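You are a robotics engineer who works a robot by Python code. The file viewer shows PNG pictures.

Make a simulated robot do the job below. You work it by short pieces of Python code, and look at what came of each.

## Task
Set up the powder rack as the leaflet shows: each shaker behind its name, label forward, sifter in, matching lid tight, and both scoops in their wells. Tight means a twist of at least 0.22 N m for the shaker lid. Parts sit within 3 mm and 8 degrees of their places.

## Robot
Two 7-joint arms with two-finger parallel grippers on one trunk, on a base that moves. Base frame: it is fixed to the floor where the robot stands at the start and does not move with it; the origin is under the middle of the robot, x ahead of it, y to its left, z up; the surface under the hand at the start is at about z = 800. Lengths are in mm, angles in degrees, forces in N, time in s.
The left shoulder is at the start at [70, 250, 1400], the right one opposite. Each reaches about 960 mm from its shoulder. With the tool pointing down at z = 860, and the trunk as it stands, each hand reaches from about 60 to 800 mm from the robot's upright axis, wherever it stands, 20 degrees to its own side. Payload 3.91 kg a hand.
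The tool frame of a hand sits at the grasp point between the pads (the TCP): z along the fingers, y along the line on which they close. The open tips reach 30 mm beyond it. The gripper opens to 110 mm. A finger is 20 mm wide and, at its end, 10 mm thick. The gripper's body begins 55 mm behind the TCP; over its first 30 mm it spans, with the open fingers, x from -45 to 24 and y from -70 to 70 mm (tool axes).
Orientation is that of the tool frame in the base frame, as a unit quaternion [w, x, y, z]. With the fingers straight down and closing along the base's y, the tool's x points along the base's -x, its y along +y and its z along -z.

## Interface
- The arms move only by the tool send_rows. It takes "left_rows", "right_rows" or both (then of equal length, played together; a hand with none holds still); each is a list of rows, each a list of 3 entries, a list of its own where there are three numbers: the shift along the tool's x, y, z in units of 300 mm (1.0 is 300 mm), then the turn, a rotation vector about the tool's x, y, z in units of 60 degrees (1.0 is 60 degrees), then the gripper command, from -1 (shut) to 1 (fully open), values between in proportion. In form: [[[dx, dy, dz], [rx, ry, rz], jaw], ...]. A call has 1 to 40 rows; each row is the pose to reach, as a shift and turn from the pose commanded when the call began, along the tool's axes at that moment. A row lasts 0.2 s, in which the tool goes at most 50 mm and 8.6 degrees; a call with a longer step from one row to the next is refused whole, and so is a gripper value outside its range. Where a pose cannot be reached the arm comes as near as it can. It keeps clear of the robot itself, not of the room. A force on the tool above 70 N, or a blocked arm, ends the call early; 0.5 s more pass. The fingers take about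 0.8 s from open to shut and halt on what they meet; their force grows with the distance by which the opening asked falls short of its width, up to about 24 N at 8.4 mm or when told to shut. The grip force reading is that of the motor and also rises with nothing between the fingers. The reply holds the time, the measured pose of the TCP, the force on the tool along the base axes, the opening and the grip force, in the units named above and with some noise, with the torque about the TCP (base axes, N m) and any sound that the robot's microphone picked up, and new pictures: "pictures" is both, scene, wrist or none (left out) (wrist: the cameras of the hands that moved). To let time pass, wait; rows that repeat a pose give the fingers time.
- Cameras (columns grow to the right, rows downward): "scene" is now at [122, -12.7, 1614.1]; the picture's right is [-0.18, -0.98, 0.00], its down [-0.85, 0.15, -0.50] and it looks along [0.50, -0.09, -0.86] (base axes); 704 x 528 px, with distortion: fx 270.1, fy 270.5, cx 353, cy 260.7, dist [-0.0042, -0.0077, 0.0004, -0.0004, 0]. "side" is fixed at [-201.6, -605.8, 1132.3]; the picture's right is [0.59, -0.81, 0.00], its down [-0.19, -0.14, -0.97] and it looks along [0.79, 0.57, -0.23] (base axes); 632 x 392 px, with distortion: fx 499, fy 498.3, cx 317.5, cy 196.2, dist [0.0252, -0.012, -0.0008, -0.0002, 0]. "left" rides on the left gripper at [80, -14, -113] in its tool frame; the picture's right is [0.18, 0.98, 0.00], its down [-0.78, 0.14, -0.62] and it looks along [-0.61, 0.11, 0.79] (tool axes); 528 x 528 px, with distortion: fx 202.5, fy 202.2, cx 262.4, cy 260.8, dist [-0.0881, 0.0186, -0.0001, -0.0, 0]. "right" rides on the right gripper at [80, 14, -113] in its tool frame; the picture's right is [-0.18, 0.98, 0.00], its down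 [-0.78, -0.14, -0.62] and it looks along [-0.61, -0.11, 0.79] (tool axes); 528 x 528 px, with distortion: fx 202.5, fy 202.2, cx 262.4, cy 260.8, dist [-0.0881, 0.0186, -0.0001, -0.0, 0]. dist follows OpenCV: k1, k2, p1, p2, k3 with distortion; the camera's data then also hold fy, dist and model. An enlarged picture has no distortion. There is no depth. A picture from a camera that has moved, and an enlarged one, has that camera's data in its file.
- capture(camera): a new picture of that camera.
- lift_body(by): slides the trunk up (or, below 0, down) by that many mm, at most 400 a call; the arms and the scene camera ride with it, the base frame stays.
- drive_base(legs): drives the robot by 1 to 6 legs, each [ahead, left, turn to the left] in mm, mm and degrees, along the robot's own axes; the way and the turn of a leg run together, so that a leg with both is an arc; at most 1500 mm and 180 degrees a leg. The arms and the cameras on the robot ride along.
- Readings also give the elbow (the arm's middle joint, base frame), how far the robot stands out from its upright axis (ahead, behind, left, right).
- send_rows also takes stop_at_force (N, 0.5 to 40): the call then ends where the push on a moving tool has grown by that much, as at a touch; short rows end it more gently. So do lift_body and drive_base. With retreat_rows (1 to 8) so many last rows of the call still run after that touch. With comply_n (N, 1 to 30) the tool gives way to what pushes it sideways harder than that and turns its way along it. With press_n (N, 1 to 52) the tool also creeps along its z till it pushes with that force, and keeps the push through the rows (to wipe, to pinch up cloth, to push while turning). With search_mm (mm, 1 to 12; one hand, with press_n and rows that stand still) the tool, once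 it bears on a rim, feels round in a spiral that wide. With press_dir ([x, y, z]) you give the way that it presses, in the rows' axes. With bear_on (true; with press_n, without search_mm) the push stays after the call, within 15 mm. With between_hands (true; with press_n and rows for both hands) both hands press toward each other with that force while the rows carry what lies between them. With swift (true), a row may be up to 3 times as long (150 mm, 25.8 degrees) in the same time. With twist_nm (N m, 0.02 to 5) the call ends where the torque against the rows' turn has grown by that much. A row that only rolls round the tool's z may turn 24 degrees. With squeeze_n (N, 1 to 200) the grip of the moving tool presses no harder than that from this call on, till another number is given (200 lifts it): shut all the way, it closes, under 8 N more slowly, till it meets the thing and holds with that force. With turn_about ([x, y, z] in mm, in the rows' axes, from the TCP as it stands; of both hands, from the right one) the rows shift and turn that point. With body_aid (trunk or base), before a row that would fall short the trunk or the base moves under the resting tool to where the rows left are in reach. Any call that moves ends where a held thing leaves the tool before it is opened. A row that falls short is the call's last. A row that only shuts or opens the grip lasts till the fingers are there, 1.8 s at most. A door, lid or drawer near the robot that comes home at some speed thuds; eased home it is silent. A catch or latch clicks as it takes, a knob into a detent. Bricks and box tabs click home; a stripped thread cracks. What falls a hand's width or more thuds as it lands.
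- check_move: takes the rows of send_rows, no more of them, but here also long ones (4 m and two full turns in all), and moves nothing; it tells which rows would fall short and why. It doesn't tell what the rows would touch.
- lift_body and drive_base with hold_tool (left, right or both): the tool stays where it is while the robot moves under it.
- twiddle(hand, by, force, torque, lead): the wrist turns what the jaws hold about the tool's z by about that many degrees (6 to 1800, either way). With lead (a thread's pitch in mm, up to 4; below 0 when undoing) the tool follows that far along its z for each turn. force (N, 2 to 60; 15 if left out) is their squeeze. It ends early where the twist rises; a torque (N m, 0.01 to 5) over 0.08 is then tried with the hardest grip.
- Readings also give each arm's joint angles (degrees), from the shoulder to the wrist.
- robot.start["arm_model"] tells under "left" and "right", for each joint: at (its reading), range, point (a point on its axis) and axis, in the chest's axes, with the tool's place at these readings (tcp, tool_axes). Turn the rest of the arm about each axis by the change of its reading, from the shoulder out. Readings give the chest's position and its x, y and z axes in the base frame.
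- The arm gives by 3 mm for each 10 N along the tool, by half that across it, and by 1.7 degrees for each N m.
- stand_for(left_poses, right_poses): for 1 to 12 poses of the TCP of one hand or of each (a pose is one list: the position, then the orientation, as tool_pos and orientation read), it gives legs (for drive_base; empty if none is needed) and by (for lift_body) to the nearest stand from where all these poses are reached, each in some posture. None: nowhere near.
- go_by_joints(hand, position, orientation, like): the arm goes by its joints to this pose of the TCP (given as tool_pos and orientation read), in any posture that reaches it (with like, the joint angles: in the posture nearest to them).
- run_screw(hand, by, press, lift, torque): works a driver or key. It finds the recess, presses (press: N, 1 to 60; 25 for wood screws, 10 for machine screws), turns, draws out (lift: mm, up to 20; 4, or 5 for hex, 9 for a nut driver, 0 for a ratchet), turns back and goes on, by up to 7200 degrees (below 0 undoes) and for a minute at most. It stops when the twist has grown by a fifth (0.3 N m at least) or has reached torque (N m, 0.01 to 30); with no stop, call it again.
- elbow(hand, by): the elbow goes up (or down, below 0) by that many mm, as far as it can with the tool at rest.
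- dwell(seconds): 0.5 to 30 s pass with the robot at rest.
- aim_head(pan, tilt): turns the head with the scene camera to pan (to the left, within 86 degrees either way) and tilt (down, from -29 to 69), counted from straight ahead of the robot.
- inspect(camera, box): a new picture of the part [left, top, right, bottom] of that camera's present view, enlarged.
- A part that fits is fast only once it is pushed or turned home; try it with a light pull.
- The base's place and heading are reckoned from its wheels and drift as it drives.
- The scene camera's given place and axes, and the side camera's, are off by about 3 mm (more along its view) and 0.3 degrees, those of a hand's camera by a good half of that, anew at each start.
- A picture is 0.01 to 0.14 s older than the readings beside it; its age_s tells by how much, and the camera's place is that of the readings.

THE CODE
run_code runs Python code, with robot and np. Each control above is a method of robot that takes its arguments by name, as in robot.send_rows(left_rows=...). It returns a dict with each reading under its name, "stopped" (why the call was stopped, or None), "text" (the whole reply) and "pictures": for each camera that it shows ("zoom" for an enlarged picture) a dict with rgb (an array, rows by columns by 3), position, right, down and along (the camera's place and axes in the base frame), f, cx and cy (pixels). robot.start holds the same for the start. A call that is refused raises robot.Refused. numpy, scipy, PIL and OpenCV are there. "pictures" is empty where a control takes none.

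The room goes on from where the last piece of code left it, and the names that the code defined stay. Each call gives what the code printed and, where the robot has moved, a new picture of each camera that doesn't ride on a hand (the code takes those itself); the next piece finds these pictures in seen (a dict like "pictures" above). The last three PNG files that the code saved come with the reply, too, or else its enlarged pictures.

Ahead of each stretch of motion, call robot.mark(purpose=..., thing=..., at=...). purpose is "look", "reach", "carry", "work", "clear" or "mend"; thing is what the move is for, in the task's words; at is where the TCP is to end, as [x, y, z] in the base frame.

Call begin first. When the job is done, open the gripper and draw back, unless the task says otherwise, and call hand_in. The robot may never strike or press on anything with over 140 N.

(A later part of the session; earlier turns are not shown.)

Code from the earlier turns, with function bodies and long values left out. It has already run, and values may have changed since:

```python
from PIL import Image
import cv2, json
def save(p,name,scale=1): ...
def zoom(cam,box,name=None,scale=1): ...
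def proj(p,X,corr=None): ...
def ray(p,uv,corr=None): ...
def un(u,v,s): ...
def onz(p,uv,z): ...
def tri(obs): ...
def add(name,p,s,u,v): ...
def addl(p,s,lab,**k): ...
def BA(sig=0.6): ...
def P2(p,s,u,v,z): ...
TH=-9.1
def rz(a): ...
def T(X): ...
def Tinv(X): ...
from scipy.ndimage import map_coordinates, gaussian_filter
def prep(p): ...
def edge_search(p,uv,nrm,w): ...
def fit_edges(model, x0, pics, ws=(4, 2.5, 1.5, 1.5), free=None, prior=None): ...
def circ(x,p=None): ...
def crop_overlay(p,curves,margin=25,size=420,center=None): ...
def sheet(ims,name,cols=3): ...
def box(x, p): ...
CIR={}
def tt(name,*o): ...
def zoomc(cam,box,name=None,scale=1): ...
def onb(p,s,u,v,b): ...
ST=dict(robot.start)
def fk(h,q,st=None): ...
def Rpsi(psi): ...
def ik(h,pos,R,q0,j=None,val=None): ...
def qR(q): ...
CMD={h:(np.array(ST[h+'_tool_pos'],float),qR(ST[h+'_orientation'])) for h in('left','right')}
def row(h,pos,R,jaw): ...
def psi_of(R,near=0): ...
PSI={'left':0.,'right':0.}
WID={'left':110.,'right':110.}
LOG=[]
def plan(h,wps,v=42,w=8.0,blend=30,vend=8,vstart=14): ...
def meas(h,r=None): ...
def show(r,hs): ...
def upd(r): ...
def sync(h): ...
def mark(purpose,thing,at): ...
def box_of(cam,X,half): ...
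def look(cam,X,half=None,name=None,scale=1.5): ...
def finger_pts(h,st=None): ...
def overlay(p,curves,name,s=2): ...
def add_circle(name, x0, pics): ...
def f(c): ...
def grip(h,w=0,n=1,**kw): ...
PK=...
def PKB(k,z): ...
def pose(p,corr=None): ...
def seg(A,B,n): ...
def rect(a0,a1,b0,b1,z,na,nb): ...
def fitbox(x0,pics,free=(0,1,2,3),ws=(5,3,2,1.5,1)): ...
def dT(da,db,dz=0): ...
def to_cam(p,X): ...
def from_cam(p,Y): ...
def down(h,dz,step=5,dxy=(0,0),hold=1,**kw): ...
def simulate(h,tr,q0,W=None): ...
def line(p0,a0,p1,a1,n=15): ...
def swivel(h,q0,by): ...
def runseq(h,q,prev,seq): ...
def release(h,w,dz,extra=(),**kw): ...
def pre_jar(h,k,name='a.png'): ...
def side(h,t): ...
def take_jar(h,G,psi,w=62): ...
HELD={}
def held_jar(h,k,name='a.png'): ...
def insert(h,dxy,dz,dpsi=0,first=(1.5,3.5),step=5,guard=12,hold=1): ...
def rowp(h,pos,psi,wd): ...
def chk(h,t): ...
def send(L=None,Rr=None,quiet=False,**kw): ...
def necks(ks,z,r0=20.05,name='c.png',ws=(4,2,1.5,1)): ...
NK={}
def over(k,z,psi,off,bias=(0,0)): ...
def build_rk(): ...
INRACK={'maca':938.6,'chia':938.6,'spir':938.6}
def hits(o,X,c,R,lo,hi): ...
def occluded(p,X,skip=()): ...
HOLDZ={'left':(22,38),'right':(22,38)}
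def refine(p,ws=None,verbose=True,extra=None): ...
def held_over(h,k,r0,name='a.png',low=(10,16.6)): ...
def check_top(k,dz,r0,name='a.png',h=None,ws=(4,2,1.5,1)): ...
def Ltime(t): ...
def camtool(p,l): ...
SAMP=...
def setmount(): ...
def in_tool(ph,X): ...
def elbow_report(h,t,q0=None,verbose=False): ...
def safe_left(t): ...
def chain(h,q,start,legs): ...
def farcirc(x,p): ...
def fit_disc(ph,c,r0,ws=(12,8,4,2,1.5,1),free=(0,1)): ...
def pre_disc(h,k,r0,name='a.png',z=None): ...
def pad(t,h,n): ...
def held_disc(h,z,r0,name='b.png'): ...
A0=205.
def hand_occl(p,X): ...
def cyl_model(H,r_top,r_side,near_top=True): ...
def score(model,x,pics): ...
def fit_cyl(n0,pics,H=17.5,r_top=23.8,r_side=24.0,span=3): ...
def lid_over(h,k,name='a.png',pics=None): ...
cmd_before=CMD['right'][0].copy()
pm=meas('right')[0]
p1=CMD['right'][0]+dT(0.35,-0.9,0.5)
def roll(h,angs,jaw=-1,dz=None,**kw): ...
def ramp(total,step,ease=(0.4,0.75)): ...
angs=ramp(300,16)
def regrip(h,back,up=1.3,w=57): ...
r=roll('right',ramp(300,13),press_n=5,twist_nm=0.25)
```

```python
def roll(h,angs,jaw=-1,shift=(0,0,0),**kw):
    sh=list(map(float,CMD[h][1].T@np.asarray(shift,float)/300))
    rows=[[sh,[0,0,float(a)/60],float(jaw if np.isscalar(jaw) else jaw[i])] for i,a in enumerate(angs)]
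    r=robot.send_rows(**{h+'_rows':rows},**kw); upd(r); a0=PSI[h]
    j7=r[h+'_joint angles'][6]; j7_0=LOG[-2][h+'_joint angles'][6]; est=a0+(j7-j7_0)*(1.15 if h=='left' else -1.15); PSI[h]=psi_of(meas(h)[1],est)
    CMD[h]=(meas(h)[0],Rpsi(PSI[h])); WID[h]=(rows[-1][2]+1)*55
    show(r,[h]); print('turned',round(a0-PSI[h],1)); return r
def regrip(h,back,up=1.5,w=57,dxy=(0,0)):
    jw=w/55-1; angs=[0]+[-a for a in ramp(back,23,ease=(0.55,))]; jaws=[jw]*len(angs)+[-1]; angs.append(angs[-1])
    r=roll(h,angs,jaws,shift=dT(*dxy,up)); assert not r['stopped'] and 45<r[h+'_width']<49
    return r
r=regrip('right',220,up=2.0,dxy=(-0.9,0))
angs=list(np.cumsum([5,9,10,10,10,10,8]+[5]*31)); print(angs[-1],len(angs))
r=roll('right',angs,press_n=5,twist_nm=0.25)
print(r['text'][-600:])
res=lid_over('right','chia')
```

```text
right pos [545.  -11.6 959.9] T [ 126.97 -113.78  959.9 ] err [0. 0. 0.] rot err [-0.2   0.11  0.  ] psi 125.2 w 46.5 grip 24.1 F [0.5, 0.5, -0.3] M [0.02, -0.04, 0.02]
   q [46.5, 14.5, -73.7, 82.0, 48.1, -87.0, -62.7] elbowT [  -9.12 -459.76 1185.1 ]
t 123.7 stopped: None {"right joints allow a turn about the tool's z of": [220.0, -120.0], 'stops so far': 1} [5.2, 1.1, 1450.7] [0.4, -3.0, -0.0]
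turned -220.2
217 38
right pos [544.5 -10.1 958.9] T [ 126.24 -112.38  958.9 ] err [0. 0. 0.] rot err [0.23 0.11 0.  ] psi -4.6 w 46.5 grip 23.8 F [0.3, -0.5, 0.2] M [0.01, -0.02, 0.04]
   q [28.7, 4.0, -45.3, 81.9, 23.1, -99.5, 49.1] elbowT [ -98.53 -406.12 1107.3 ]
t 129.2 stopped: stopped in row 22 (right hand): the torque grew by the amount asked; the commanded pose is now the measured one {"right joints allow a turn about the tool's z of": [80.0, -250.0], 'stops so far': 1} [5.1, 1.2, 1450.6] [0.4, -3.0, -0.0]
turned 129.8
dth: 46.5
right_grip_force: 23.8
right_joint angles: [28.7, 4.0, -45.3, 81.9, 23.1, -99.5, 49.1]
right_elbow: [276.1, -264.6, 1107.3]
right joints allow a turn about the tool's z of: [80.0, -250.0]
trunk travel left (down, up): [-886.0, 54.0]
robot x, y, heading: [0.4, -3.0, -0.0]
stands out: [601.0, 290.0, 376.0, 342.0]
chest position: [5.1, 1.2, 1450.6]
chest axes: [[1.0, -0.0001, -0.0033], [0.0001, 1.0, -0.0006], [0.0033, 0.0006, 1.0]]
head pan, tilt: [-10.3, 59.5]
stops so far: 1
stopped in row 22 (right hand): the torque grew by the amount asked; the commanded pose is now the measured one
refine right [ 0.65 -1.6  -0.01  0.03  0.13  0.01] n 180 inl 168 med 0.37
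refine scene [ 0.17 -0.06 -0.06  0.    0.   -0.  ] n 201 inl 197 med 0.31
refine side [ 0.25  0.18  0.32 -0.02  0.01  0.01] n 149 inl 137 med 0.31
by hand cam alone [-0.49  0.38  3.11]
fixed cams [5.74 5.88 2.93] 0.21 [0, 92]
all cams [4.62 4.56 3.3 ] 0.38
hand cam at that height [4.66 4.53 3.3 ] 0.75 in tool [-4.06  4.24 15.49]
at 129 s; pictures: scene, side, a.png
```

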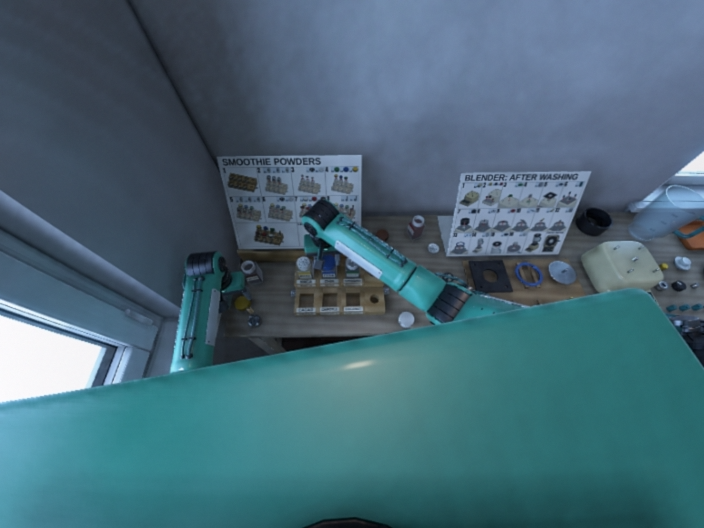

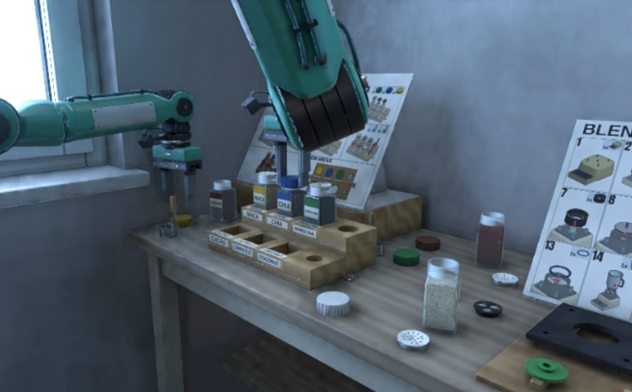

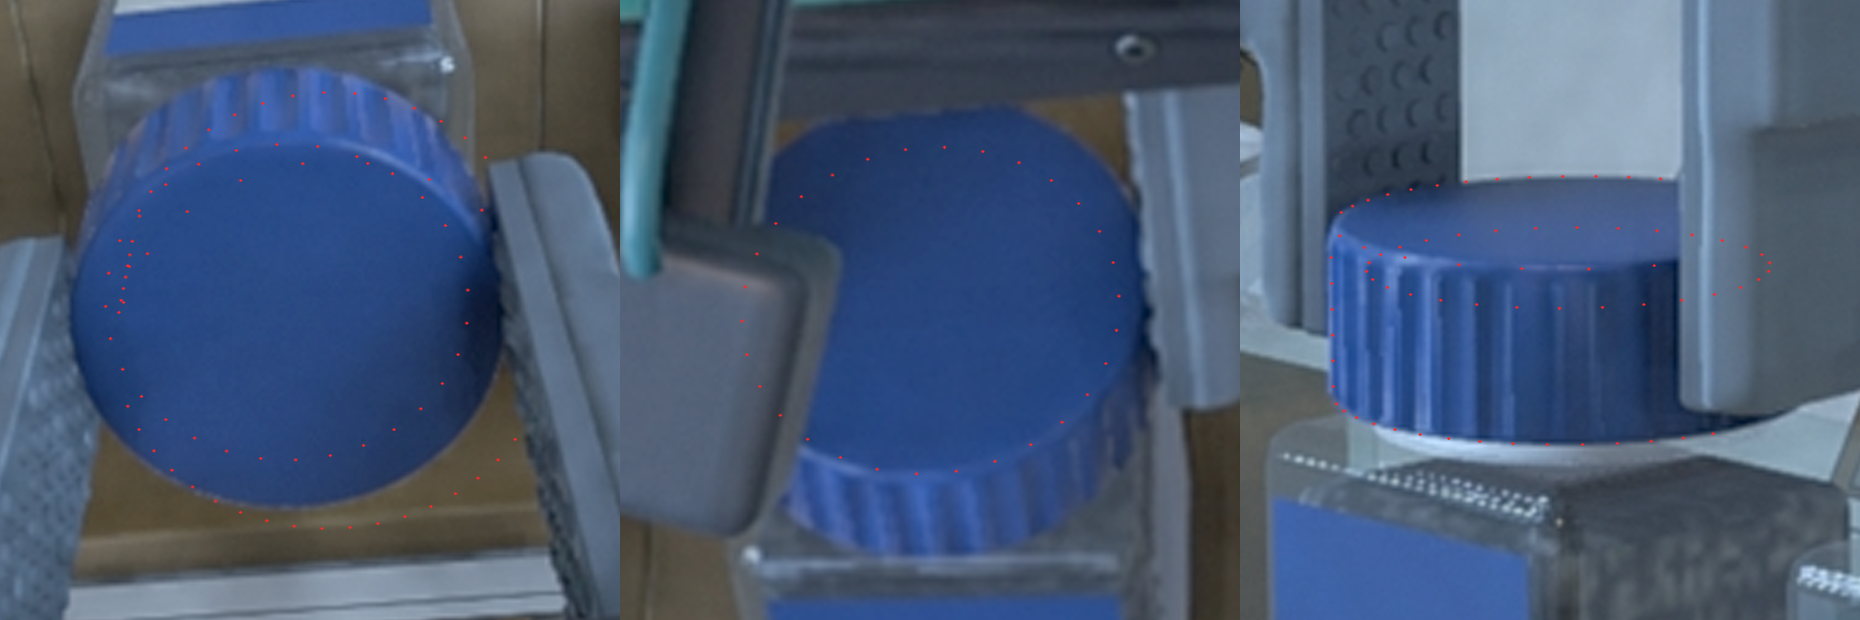

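```python
r=roll('right',[1,2,2.5,2.5,2.5,2.5],twist_nm=0.36)
print(r['text'][-330:])
```

```text
right pos [544.7 -10.2 958.8] T [ 126.46 -112.45  958.8 ] err [0. 0. 0.] rot err [0.48 0.32 0.  ] psi -6.8 w 46.5 grip 24.0 F [-1.2, 0.4, -1.0] M [0.09, 0.02, 0.12]
   q [28.5, 3.8, -44.6, 81.7, 22.8, -99.5, 50.7] elbowT [-101.01 -403.28 1106.5 ]
t 130.9 stopped: None {"right joints allow a turn about the tool's z of": [80.0, -250.0], 'stops so far': 1} [4.8, 0.4, 1450.6] [0.4, -3.0, -0.0]
turned 2.2
w a turn about the tool's z of: [80.0, -250.0]
trunk travel left (down, up): [-886.0, 54.0]
robot x, y, heading: [0.4, -3.0, -0.0]
stands out: [602.0, 290.0, 377.0, 340.0]
chest position: [4.8, 0.4, 1450.6]
chest axes: [[1.0, 0.0, -0.0028], [0.0, 1.0, -0.0008], [0.0028, 0.0008, 1.0]]
head pan, tilt: [-10.3, 59.5]
stops so far: 1
at 131 s; pictures: scene, side
```

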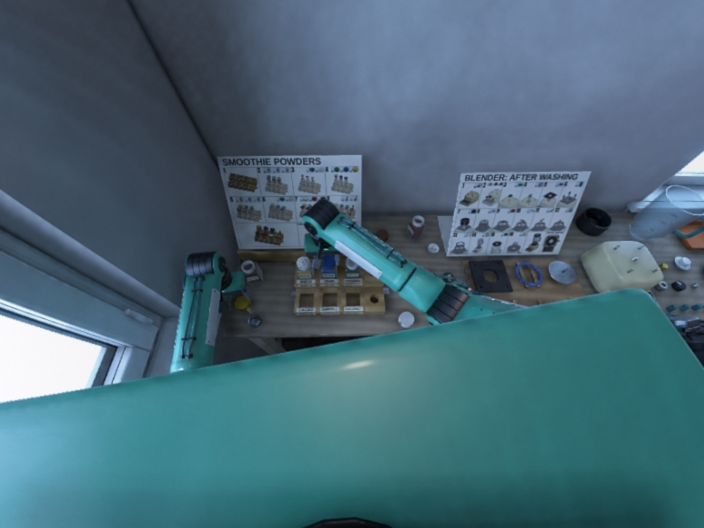

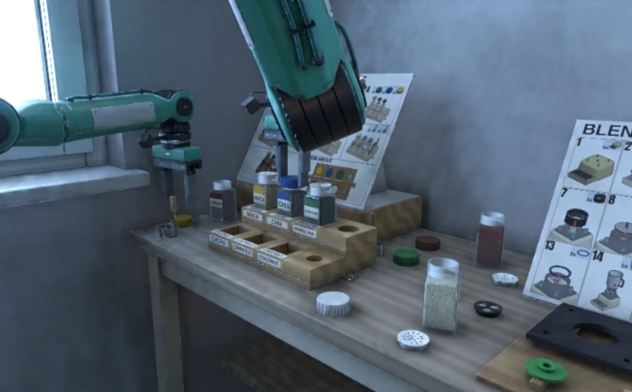

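```python
r=roll('right',[1.5,3,4,4,4,4],twist_nm=0.28,press_n=4)
ph=look('right',NK['chia'],70,'a.png',1.6)
```

```text
right pos [544.7 -10.2 958.8] T [ 126.46 -112.45  958.8 ] err [0. 0. 0.] rot err [0.36 0.2  0.  ] psi -10.7 w 46.5 grip 24.3 F [-3.3, 0.5, 4.6] M [0.03, 0.06, 0.16]
   q [27.9, 3.2, -43.6, 81.6, 21.7, -99.7, 54.0] elbowT [-105.69 -395.52 1103.6 ]
t 133.1 stopped: None {"right joints allow a turn about the tool's z of": [70.0, -250.0], 'stops so far': 1} [3.3, 1.1, 1451.2] [0.4, -3.0, -0.0]
turned 3.9
at 133 s; pictures: scene, side, a.png
```

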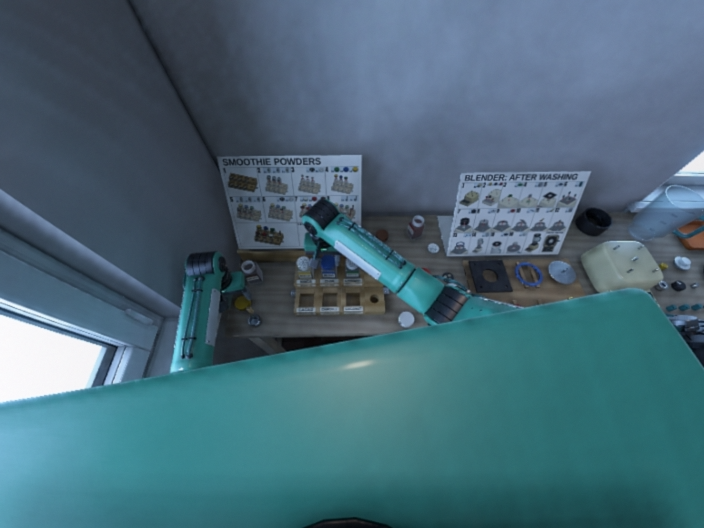

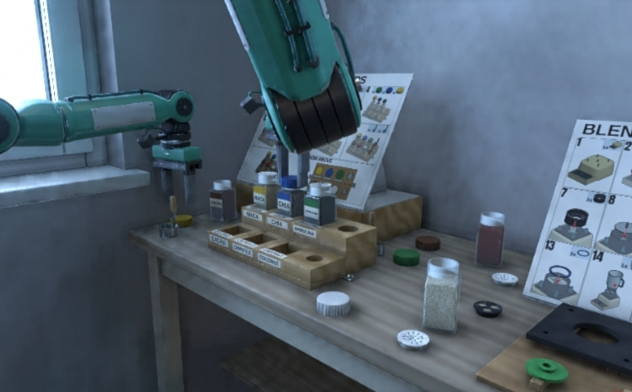

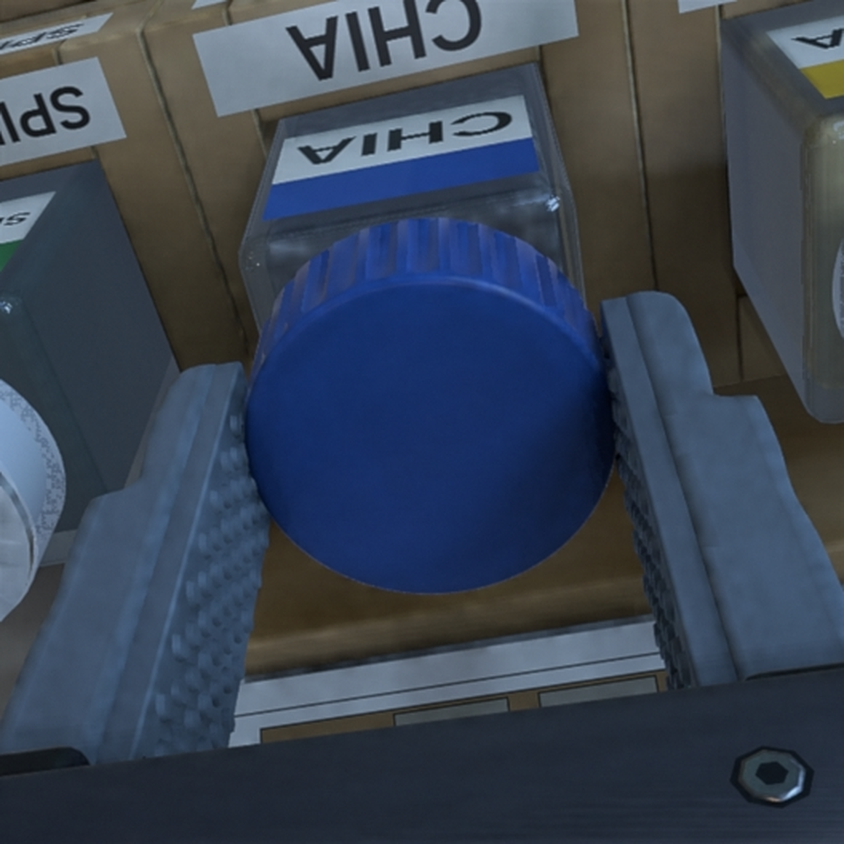

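```python
def ribs(ph,k,ztop):
    x,m=fit_edges(cyl_model(17.5,23.5,23.9),NK[k]+[0,0,ztop],[ph],ws=(6,3,2,1.5,1),free=[0,1])
    o,_=pose(ph); a0=np.degrees(np.arctan2(o[1]-x[1],o[0]-x[0])); an=np.arange(-180,540,0.25); sel=np.abs((an-a0%360))<48
    A=np.radians(an[sel]); zz=np.linspace(3,15,25)
    X=np.stack([x[0]+23.9*np.cos(A)[None]+0*zz[:,None],x[1]+23.9*np.sin(A)[None]+0*zz[:,None],x[2]-zz[:,None]+0*A[None]],-1)
    uv=proj(ph,X); V=map_coordinates(ph['rgb'].astype(float).sum(-1),[uv[...,1],uv[...,0]],order=1).mean(0)
    return an[sel],V-gaussian_filter(V,30),x
refine(ph); pa=res[0]
a1,v1,x1=ribs(pa,'chia',4.3); a2,v2,x2=ribs(ph,'chia',4.3); print(T(x1)-T(NK['chia']),T(x2)-T(NK['chia']))
def shiftcorr(a1,v1,a2,v2,lo=-14,hi=6):
    out=[]
    for s in np.arange(lo,hi,0.25):
        w=np.interp(a1+s,a2,v2,left=np.nan,right=np.nan); k=~np.isnan(w); out.append((s,np.corrcoef(v1[k],w[k])[0,1]))
    return np.array(out)
c=shiftcorr(a1,v1,a2,v2); print(c[::2].T)
img=np.full((300,1000,3),255,np.uint8)
for a,v,col in ((a1,v1,(255,0,0)),(a2,v2,(0,0,255))):
    cv2.polylines(img,[np.stack([(a-a1[0]+8)*9,150-v*3],1).astype(np.int32)],False,col,1,cv2.LINE_AA)
Image.fromarray(img).save('a.png')
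for q in (pa,ph):
    xb,m=fitbox([*NK['chia'][:2],846.6,TH,22.5,76],[q],(0,1,3),ws=(2,1.5,1)); print('jar',T(xb[:3])-[*PK['chia'],0],xb[3]-TH,m)
```

```text
refine right [ 0.97 -0.6  -0.72 -0.09  0.01  0.15] n 60 inl 48 med 0.21
[ 0.37 -0.13  4.3 ] [0.35 0.06 4.3 ]
[[-14.   -13.5  -13.   -12.5  -12.   -11.5  -11.   -10.5  -10.    -9.5   -9.    -8.5   -8.    -7.5   -7.    -6.5   -6.    -5.5   -5.    -4.5   -4.    -3.5
   -3.    -2.5   -2.    -1.5   -1.    -0.5    0.     0.5    1.     1.5    2.     2.5    3.     3.5    4.     4.5    5.     5.5 ]
 [ -0.12  -0.29  -0.43  -0.55  -0.64  -0.69  -0.7   -0.66  -0.57  -0.45  -0.3   -0.14   0.05   0.27   0.49   0.68   0.79   0.79   0.71   0.6    0.48   0.36
    0.22   0.06  -0.1   -0.25  -0.38  -0.47  -0.53  -0.54  -0.52  -0.46  -0.37  -0.25  -0.14  -0.04   0.07   0.2    0.35   0.48]]
jar [  1.02  -0.36 846.6 ] -1.3840101973791228 0.3733403146949725
jar [  0.61   0.21 846.6 ] -1.9801171636525847 0.42429701043287926
at 133 s; pictures: a.png
```

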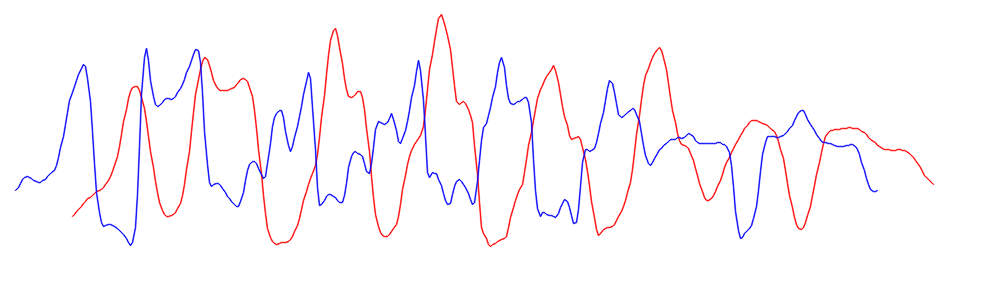

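```python
pa=ph
r=roll('right',list(np.arange(1,21)*2.0),twist_nm=0.2,press_n=4)
print(r['text'][-200:])
```

```text
right pos [545.3 -10.7 958. ] T [ 127.13 -112.84  958.  ] err [0. 0. 0.] rot err [0.37 0.19 0.  ] psi -11.8 w 46.5 grip 24.1 F [-0.8, -0.3, 0.2] M [-0.01, -0.05, -0.01]
   q [27.7, 3.0, -43.3, 81.8, 21.4, -100.0, 54.8] elbowT [-104.4  -401.09 1099.7 ]
t 134.0 stopped: stopped in row 3 (right hand): the torque grew by the amount asked; the commanded pose is now the measured one {"right joints allow a turn about the tool's z of": [70.0, -250.0], 'stops so far': 1} [4.6, 0.5, 1450.0] [0.4, -3.0, -0.0]
turned 1.2
[0.0, 1.0, -0.0006], [0.0033, 0.0006, 1.0]]
head pan, tilt: [-10.3, 59.5]
stops so far: 1
stopped in row 3 (right hand): the torque grew by the amount asked; the commanded pose is now the measured one
at 134 s; pictures: scene, side
```

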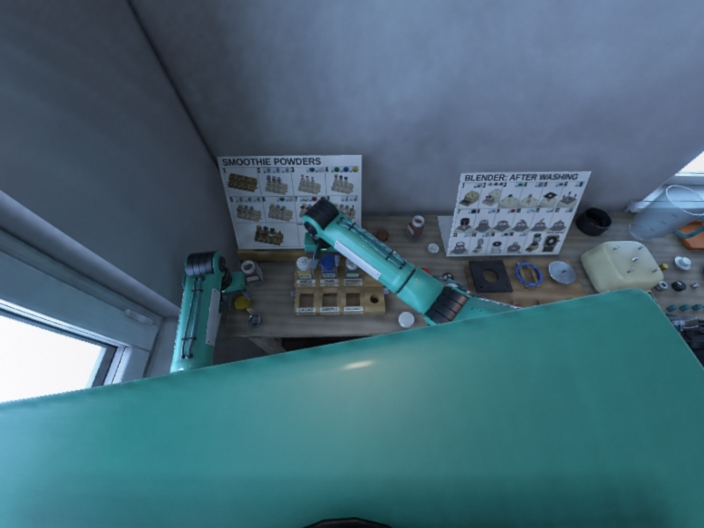

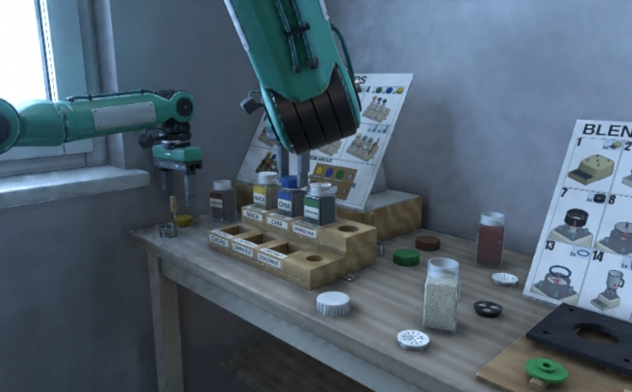

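```python
INRACK['chia']=943.
gl=CIR['lid_green'][:2]
trr=release('right',57,36,extra=[(Tinv([185,-270,985]),100,62),([*gl,945],126,64),([*gl,880],126,64)],blend=[10,30,25])
for p,a,w in trr: print(T(p).round(0),round(a),end=' ')
GL=CMD['left'][0]+CMD['left'][1]@(np.array([-0.4,0.65,61.3])-[0,0,16.0])
tl=pad(plan('left',[(GL+[0,0,20],PSI['left'],60),(GL,PSI['left'],59)],v=16,blend=5),'left',len(trr))
o,_q=elbow_report('left',tl,verbose=True); assert o['maxb']<=244 and o['corner']>=75 and chk('left',tl) and chk('right',trr)
mark('reach','yellow lid',GL)
r=send(L=tl,Rr=trr)
oL=pre_disc('left','lid_yellow',23.5,'c.png',z=818.2); oR=pre_disc('right','lid_green',23.5,'b.png',z=818.2)
def lid_check(k,name='a.png',z=4.4):
    c=NK[k]+[0,0,z]; ps=refine(look('scene',c-[0,0,25],44),verbose=False); pd=refine(look('side',c-[0,0,25],33),verbose=False)
    x,m,model=fit_cyl(c,[ps,pd],span=1); print(k,'lid top - pocket centre',T(x)-[*PK[k],NK[k][2]],round(m,2))
    sheet([crop_overlay(q,[model(x,q)[0][::2]] if len(model(x,q)[0]) else [circ([*x,24])[0]],45,620) for q in (ps,pd)],name,2)
lid_check('chia')
```

```text
[ 127. -113.  958.] -12 [ 127. -113.  958.] -12 [ 127. -113.  973.] -12 [ 129. -117.  993.] -9 [ 132. -127.  993.] -2 [ 136. -138.  993.] 6 [ 140. -149.  992.] 14 [ 144. -159.  991.] 21 [ 148. -170.  991.] 29 [ 152. -181.  990.] 37 [ 156. -192.  989.] 44 [ 160. -203.  989.] 52 [ 164. -213.  988.] 60 [ 168. -224.  988.] 67 [ 172. -235.  987.] 75 [ 176. -246.  986.] 83 [ 181. -257.  985.] 90 [ 186. -269.  981.] 98 [ 192. -283.  975.] 106 [ 201. -298.  964.] 114 [ 210. -313.  952.] 121 [ 215. -323.  929.] 126 [ 216. -323.  905.] 126 [ 216. -323.  889.] 126 [ 216. -323.  880.] 126 left {'maxb': 145, 'minz': 1061, 'j6': -94, 'j7': (4, 5), 'j2': 9, 'corner': 83, 'end': array([-320.,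  141., 1061.]), 'q': array([  8.,   9.,  -5.,  80.,   9., -87.,   4.])}
check left every row is in reach
check right every row is in reach
left pos [512.  291.4 836.1] T [ 46.47 180.19 836.1 ] err [0.05 0.15 1.4 ] rot err [-0.    0.23 -0.1 ] psi 0.9 w 59.5 grip 0.0 F [0.5, 0.0, 0.4] M [0.0, -0.02, -0.01]
   q [7.4, 9.2, -5.1, 81.0, 9.8, -87.8, 4.3] elbowT [-323.6   142.28 1062.6 ]
right pos [ 601.  -232.9  879.2] T [ 217.27 -323.44  879.2 ] err [ 1.44 -0.17 -0.8 ] rot err [ 0.46  0.41 -0.  ] psi 126.0 w 63.7 grip 0.1 F [0.5, 0.3, 0.3] M [0.01, 0.01, -0.02]
   q [40.2, 29.6, -64.1, 70.9, 51.1, -74.3, -89.3] elbowT [ -42.26 -565.84 1185.2 ]
t 140.3 stopped: None {"left joints allow a turn about the tool's z of": [210.0, -90.0], "right joints allow a turn about the tool's z of": [300.0, -90.0], 'stops so far': 1} [3.9, -0.4, 1450.1] [0.4, -3.0, -0.0]
lid_yellow [511.8  292.93 818.2   23.5 ] 0.18 in tool [-0.36  0.03 17.13] free z [ 0.9  -0.21 15.62] 0.21
lid_green [ 599.93 -230.68  818.2    23.5 ] 0.28 in tool [-0.11 -0.97 60.87] free z [ 1.31 -0.83 58.51] 0.27
chia lid top - pocket centre [ 0.6  -0.03  4.4 ] 0.31
at 140 s; pictures: scene, side, c.png, b.png, a.png
```

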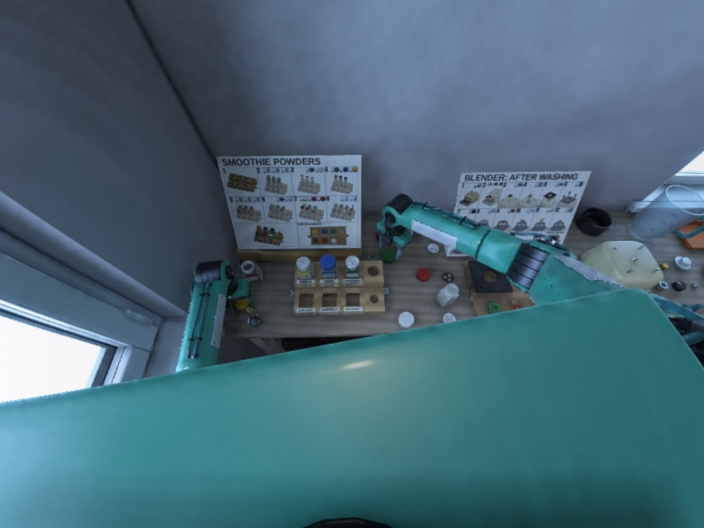

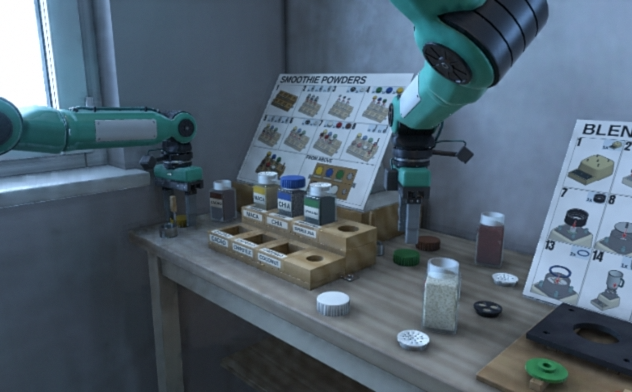

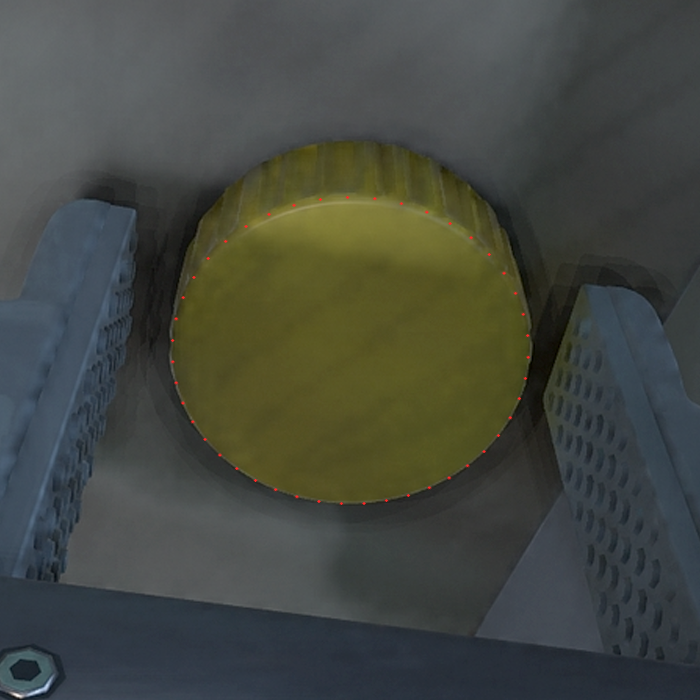

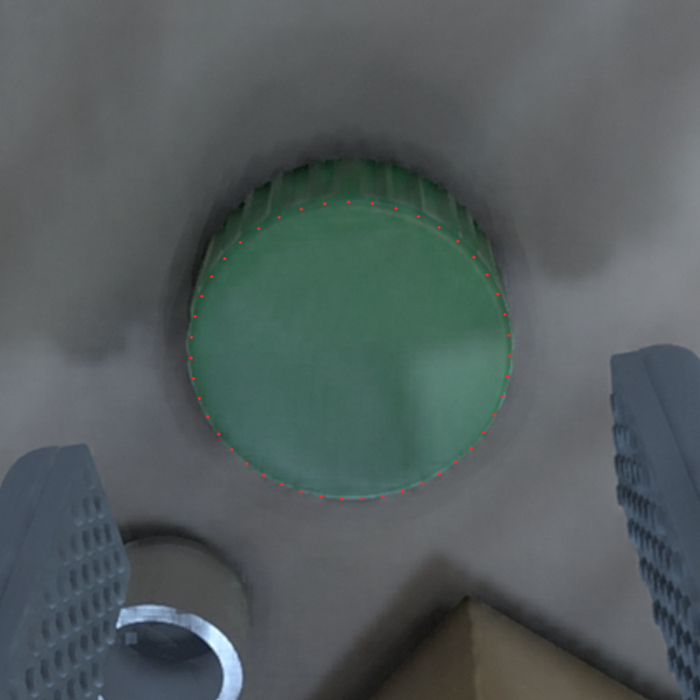

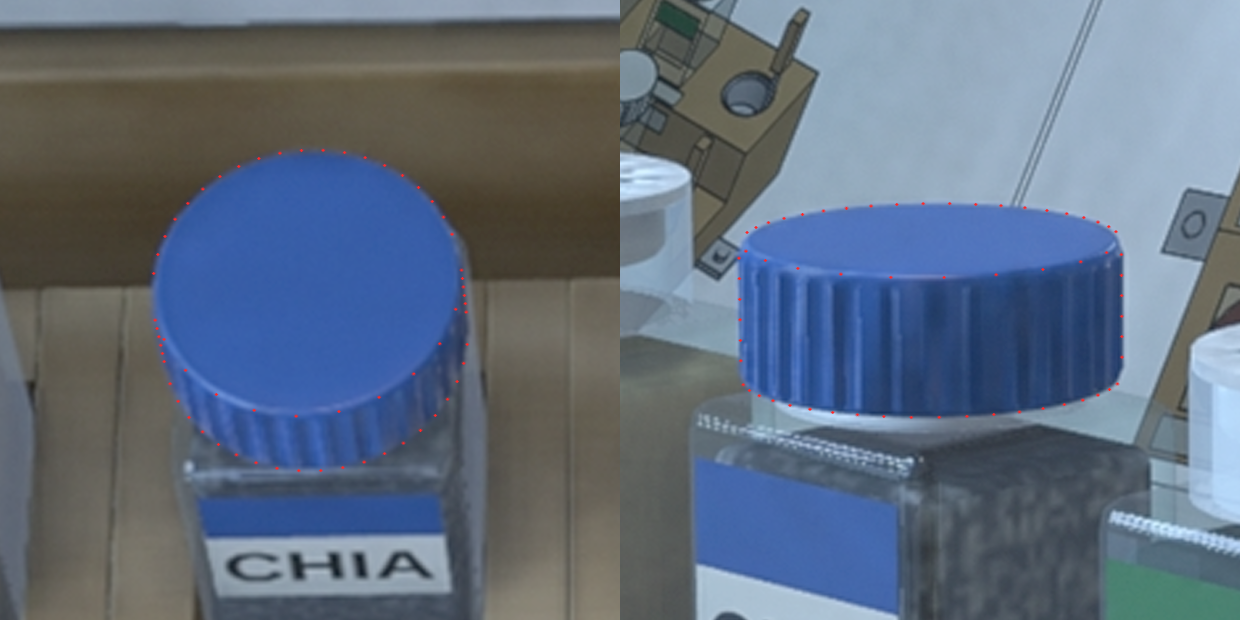

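```python
r=grip('left'); assert 45<r['left_width']<50
HOLDZ['left']=(14,36)
def held_lid(h):
    p,R=meas(h); ph=look(h,[p[0],p[1],818.2],70); SAMP[h].append(camtool(ph,ST)); setmount()
    x,m=fit_disc(ph,[p[0],p[1],818.2],23.65); off=in_tool(ph,x[:3]); print('lid in tool',off,round(m,2)); HELD[h]=(to_cam(ph,x[:3]),off,ph,x); return off
off=held_lid('left')
for A0 in (30,60,90,115):
    tgt=over('maca',963+off[2],A0,off,(0.3,0.6)); p0=CMD['left'][0]
    tl=plan('left',[(p0+dT(4,-6,75),PSI['left'],0),(Tinv([105,40,990]),A0*0.7,0),([*tgt[:2],990],A0,0),(tgt,A0,0)],blend=[25,30,10])
    o,q=elbow_report('left',tl); print(A0,len(tl),o); chk('left',tl)
    st=[(tgt-[0,0,14],A0-a,0) for a in np.arange(15,331,15)]
    s=simulate('left',st,q); print('   stroke elbow b',[int(T(e)[1]) for _,e in s][1::2],'j7',int(s[-1][0][6]),'j6',int(min(qq[5] for qq,_ in s)))
```

```text
left pos [511.5 293.3 836.4] T [ 45.67 181.98 836.4 ] err [-0.45  2.05  1.7 ] rot err [-0.11 -0.12 -0.1 ] psi 0.9 w 46.4 grip 24.1 F [-0.1, 0.4, -0.8] M [0.01, 0.03, 0.03]
   q [7.2, 9.2, -5.0, 81.3, 9.8, -87.5, 4.3] elbowT [-325.82  142.23 1061.3 ]
t 141.2 stopped: None {"left joints allow a turn about the tool's z of": [210.0, -90.0], 'stops so far': 1} [4.0, -0.3, 1450.1] [0.4, -3.0, -0.0]
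lid in tool [-0.15 -0.36 16.84] 0.22
30 11 {'maxb': 143, 'minz': 1062, 'j6': -109, 'j7': (5, 43), 'j2': -14, 'corner': 85, 'end': array([-235.,   -9., 1087.]), 'q': array([  18.,  -14.,  -12.,   86.,  -10., -106.,   43.])}
check left every row is in reach
   stroke elbow b [31, 70, 106, 139, 167, 190, 208, 222, 233, 241, 246] j7 -236 j6 -104
60 13 {'maxb': 143, 'minz': 1061, 'j6': -109, 'j7': (5, 66), 'j2': -20, 'corner': 85, 'end': array([-237.,  -49., 1097.]), 'q': array([  17.,  -20.,   -5.,   86.,  -18., -104.,   66.])}
check left every row is in reach
   stroke elbow b [-9, 29, 67, 104, 137, 165, 189, 207, 222, 232, 240] j7 -209 j6 -104
90 16 {'maxb': 143, 'minz': 1061, 'j6': -108, 'j7': (5, 90), 'j2': -26, 'corner': 85, 'end': array([-237.,  -87., 1113.]), 'q': array([  17.,  -26.,    2.,   86.,  -27., -102.,   90.])}
check left every row is in reach
   stroke elbow b [-50, -12, 26, 65, 101, 135, 163, 187, 206, 221, 232] j7 -181 j6 -104
115 19 {'maxb': 143, 'minz': 1060, 'j6': -107, 'j7': (5, 110), 'j2': -31, 'corner': 85, 'end': array([-234., -115., 1128.]), 'q': array([ 17., -31.,   8.,  86., -33., -99., 110.])}
check left every row is in reach
   stroke elbow b [-81, -47, -9, 29, 68, 104, 137, 165, 189, 207, 222] j7 -159 j6 -104
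at 141 s; pictures: scene, side, 291_zoom.png
```

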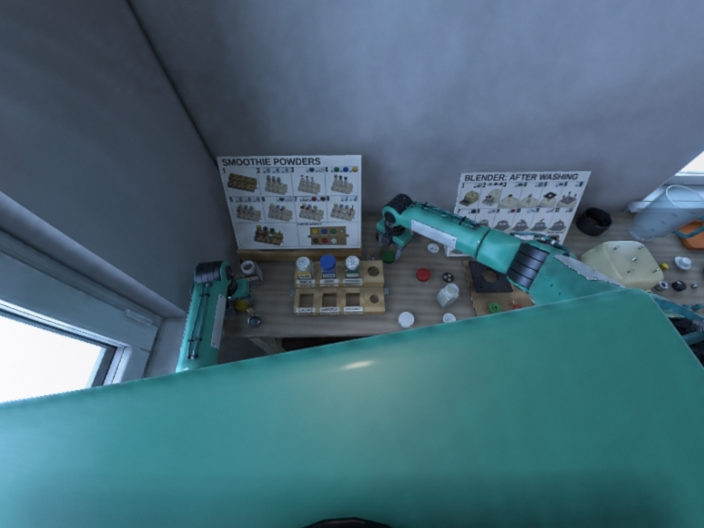

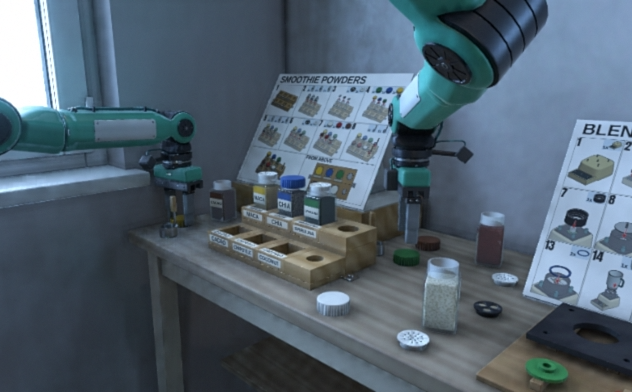

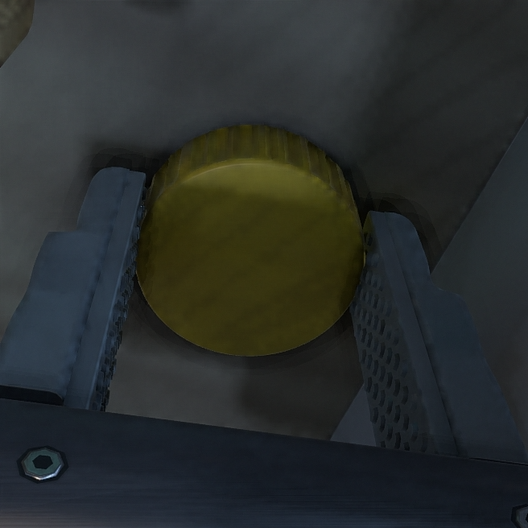

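```python
x=check_top('maca',2,20.1,name='b.png'); SIF={'maca':x[:3].copy()}
A0=65.
tgt=over('maca',962.5+off[2],A0,off,(0.3,0.6)); p0=CMD['left'][0]
tl=plan('left',[(p0+dT(4,-6,80),PSI['left'],0),(Tinv([105,40,988]),A0*0.7,0),([*tgt[:2],988],A0,0),(tgt,A0,0)],blend=[25,30,8])
for p,a,w in tl: print(T(p).round(0),round(a),end=' ')
o,_q=elbow_report('left',tl,verbose=True); assert o['maxb']<=244 and o['corner']>=75 and chk('left',tl)
mark('carry','yellow lid',tgt-[0,0,14])
r=send(L=tl)
def lid_over(h,k,name='a.png',pics=None,guess=None):
    c=np.r_[NK[k][:2],NK[k][2]+5]
    ph,ps,pd=pics or (refine(look(h,c+[0,0,-25],130)),refine(look('scene',c-[0,0,25],44)),refine(look('side',c-[0,0,25],36)))
    n0=from_cam(ph,HELD[h][0]); print('by hand cam alone',T(n0)-T(NK[k]))
    model=cyl_model(17.5,23.8,24); cnt=[len(model(n0,p)[0]) for p in (ps,pd)]
    if min(cnt)>=25:
        x,m,_m=fit_cyl(n0,[ps,pd],span=2); print('fixed cams',T(x)-T(NK[k]),round(m,2),cnt)
    else: x=n0; print('fixed cams masked',cnt)
    xa,m,model=fit_cyl(x,[ph,ps,pd],span=1 if min(cnt)>=25 else 2); print('all cams',T(xa)-T(NK[k]),round(m,2),'in tool',in_tool(ph,xa))
    sheet([crop_overlay(q,[model(xa,q)[0][::2],circ([*NK[k],20.05])[0][::3]],25,620) for q in (ph,ps,pd)],name)
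    return ph,ps,pd,xa
res=lid_over('left','maca')
```

```text
maca top - neck [0.06 0.42 2.  ] 0.18
[ 47. 179. 851.] 1 [ 49. 177. 879.] 1 [ 54. 166. 916.] 4 [ 63. 142. 932.] 11 [ 73. 119. 945.] 19 [ 83.  95. 958.] 27 [ 92.  72. 971.] 35 [102.  47. 982.] 43 [110.  21. 988.] 50 [116.  -3. 988.] 56 [121. -21. 988.] 61 [125. -34. 987.] 64 [126. -37. 979.] 65 left {'maxb': 143, 'minz': 1061, 'j6': -108, 'j7': (5, 70), 'j2': -21, 'corner': 85, 'end': array([-238.,  -56., 1099.]), 'q': array([  17.,  -21.,   -4.,   86.,  -20., -104.,   70.])}
check left every row is in reach
left pos [511.2 289.3 835.1] T [ 46.01 177.99 835.1 ] err [ -44.68  225.12 -144.24] rot err [ -0.04  -0.17 -64.2 ] psi 65.0 w 46.4 grip 24.2 F [-0.3, 0.3, 0.2] M [-0.02, 0.03, 0.0]
   q [17.5, 32.0, -40.9, 81.3, 36.4, -76.8, 29.6] elbowT [-297.93  286.15 1124.8 ]
t 143.0 stopped: stopped in row 1 (left hand): the arm was blocked (forearm on something outside); the commanded pose is now the measured one {"left joints allow a turn about the tool's z of": [220.0, -180.0], 'the left forearm leant on something, up to 41 N': '', 'stops so far': 2} [4.3, -0.1, 1450.3] [0.4, -2.9, -0.0]
refine: rack not in view left
refine scene [ 0.07 -0.02  0.3  -0.01 -0.    0.02] n 229 inl 216 med 0.26
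refine side [ 0.11  0.12  0.08  0.    0.01 -0.  ] n 106 inl 98 med 0.35
by hand cam alone [ -80.74  214.14 -121.17]
fixed cams [ -82.88  211.01 -111.77] 0.18 [29, 77]
all cams [ -43.74  249.55 -212.05] 0.47 in tool [-42.38  28.29 107.82]
at 143 s; pictures: scene, side, b.png, a.png
```

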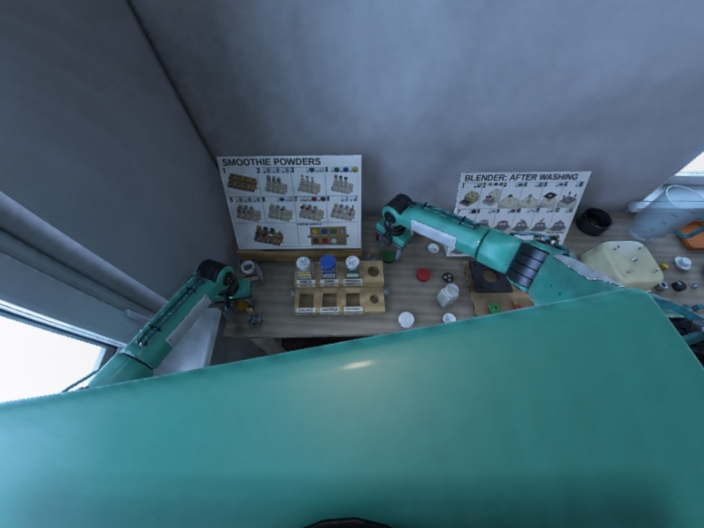

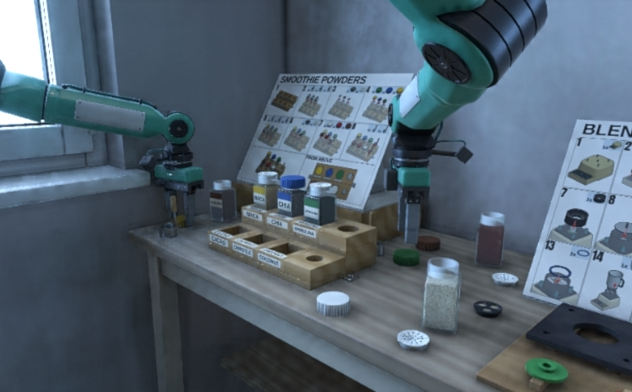

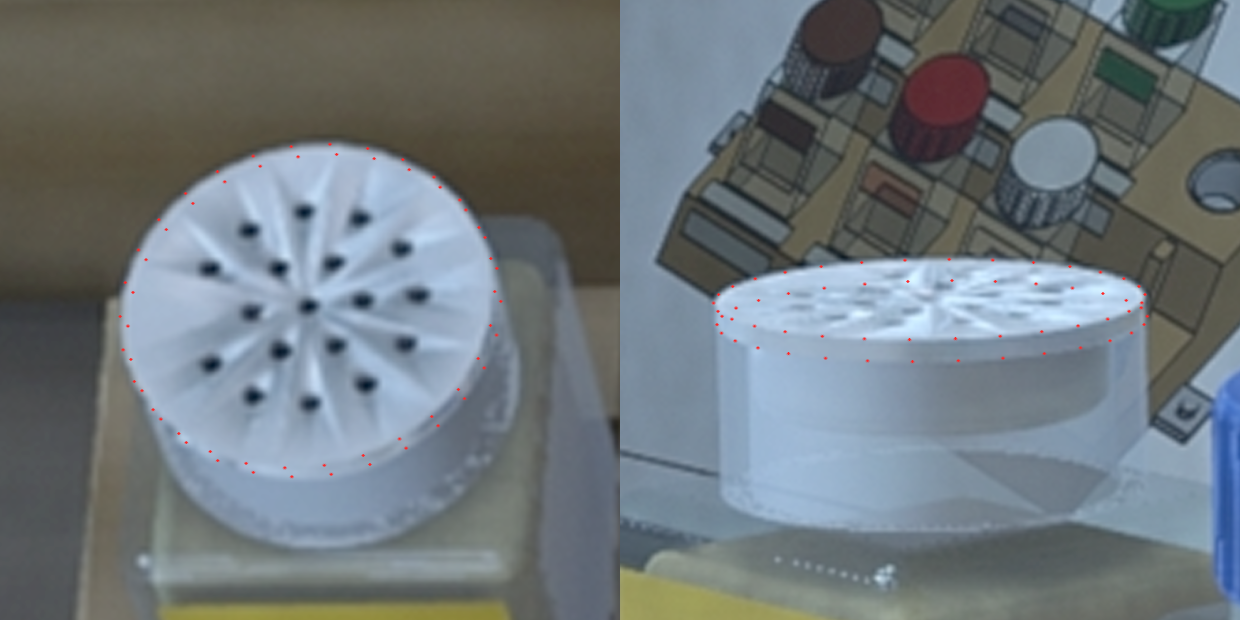

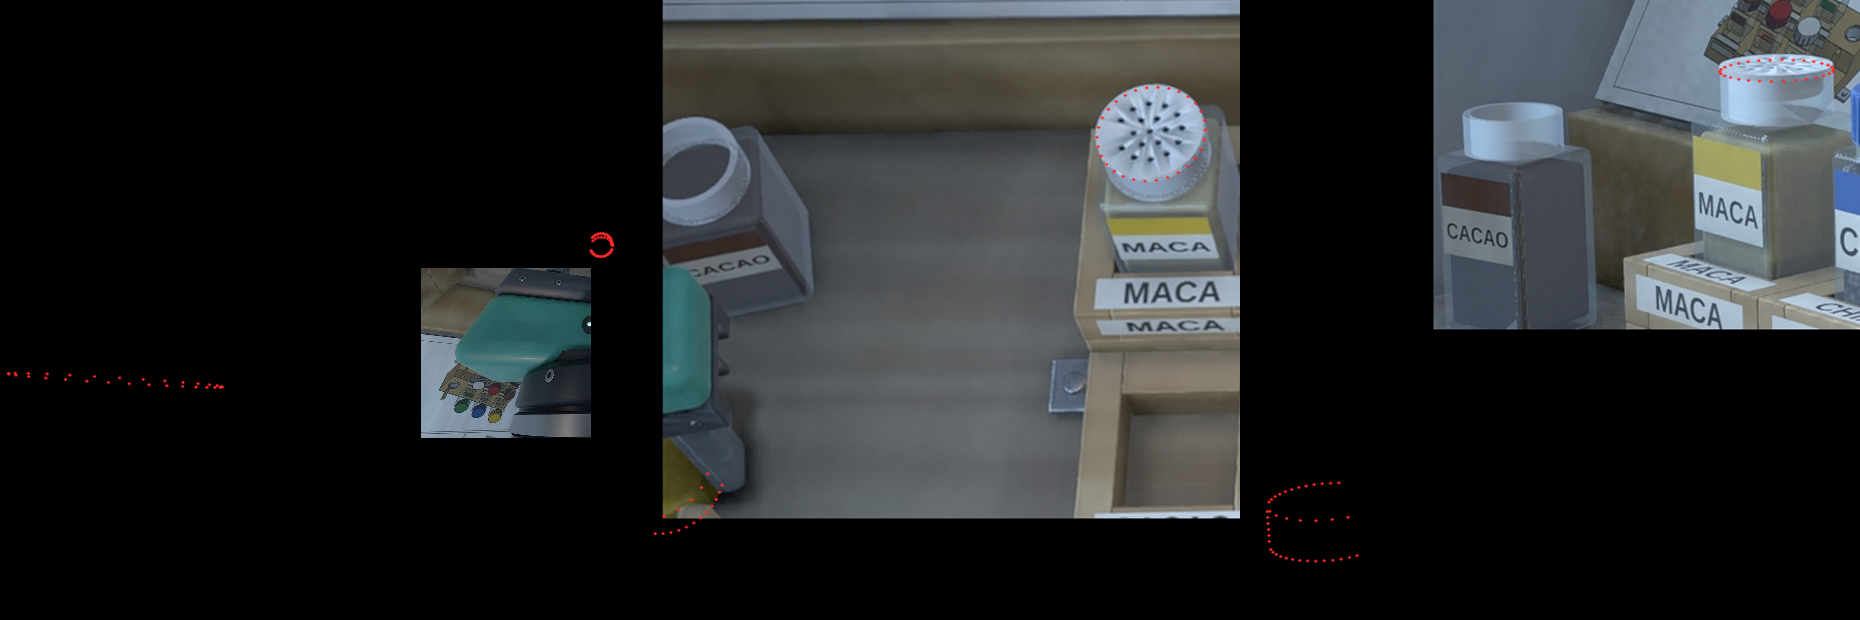

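```python
mark('mend','left arm clear of the window',CMD['left'][0])
r=robot.elbow(hand='left',by=-53); upd(r); show(r,['left'])
def safe_left(t,corner=72):
    o,_=elbow_report('left',t,verbose=True); return o['maxb']<=235 and o['j6']>=-108 and o['j2']>=-3 and o['corner']>=corner and o['minz']>=1005
off=held_lid('left')
A0=PSI['left']
tgt=over('maca',962.5+off[2],A0,off,(0.3,0.6)); p0=CMD['left'][0]
tl=plan('left',[(p0+dT(6,-10,80),A0,0),(Tinv([110,40,986]),A0,0),([*tgt[:2],986],A0,0),(tgt,A0,0)],blend=[25,30,6])
for p,a,w in tl: print(T(p).round(0),round(a),end=' ')
print(safe_left(tl),chk('left',tl))
ph=look('left',meas('left')[0]+[0,0,-20],130,'a.png',1.5)
```

```text
left pos [511.5 289.3 835.1] T [ 46.31 178.03 835.1 ] err [0.3 0.  0. ] rot err [-0.11 -0.12  0.  ] psi 0.8 w 46.4 grip 24.1 F [0.7, 0.6, 1.3] M [0.0, 0.04, -0.04]
   q [8.7, 16.8, -15.5, 81.3, 18.4, -85.5, 12.9] elbowT [-327.7   190.64 1073.8 ]
t 144.3 stopped: None {'stops so far': 2} [4.0, -0.1, 1449.8] [0.4, -3.0, -0.0]
lid in tool [ 0.14 -0.41 16.19] 0.2
[ 47. 176. 850.] 1 [ 49. 173. 877.] 1 [ 54. 163. 913.] 1 [ 68. 132. 935.] 1 [ 83. 100. 953.] 1 [ 98.  67. 971.] 1 [110.  34. 984.] 1 [117.   5. 986.] 1 [122. -17. 986.] 1 [125. -33. 986.] 1 [126. -37. 979.] 1 left {'maxb': 194, 'minz': 1074, 'j6': -107, 'j7': (13, 29), 'j2': -1, 'corner': 75, 'end': array([-216.,   80., 1087.]), 'q': array([  22.,   -1.,  -27.,   86.,    9., -106.,   29.])}
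check left every row is in reach
True True
at 144 s; pictures: scene, side, a.png
```

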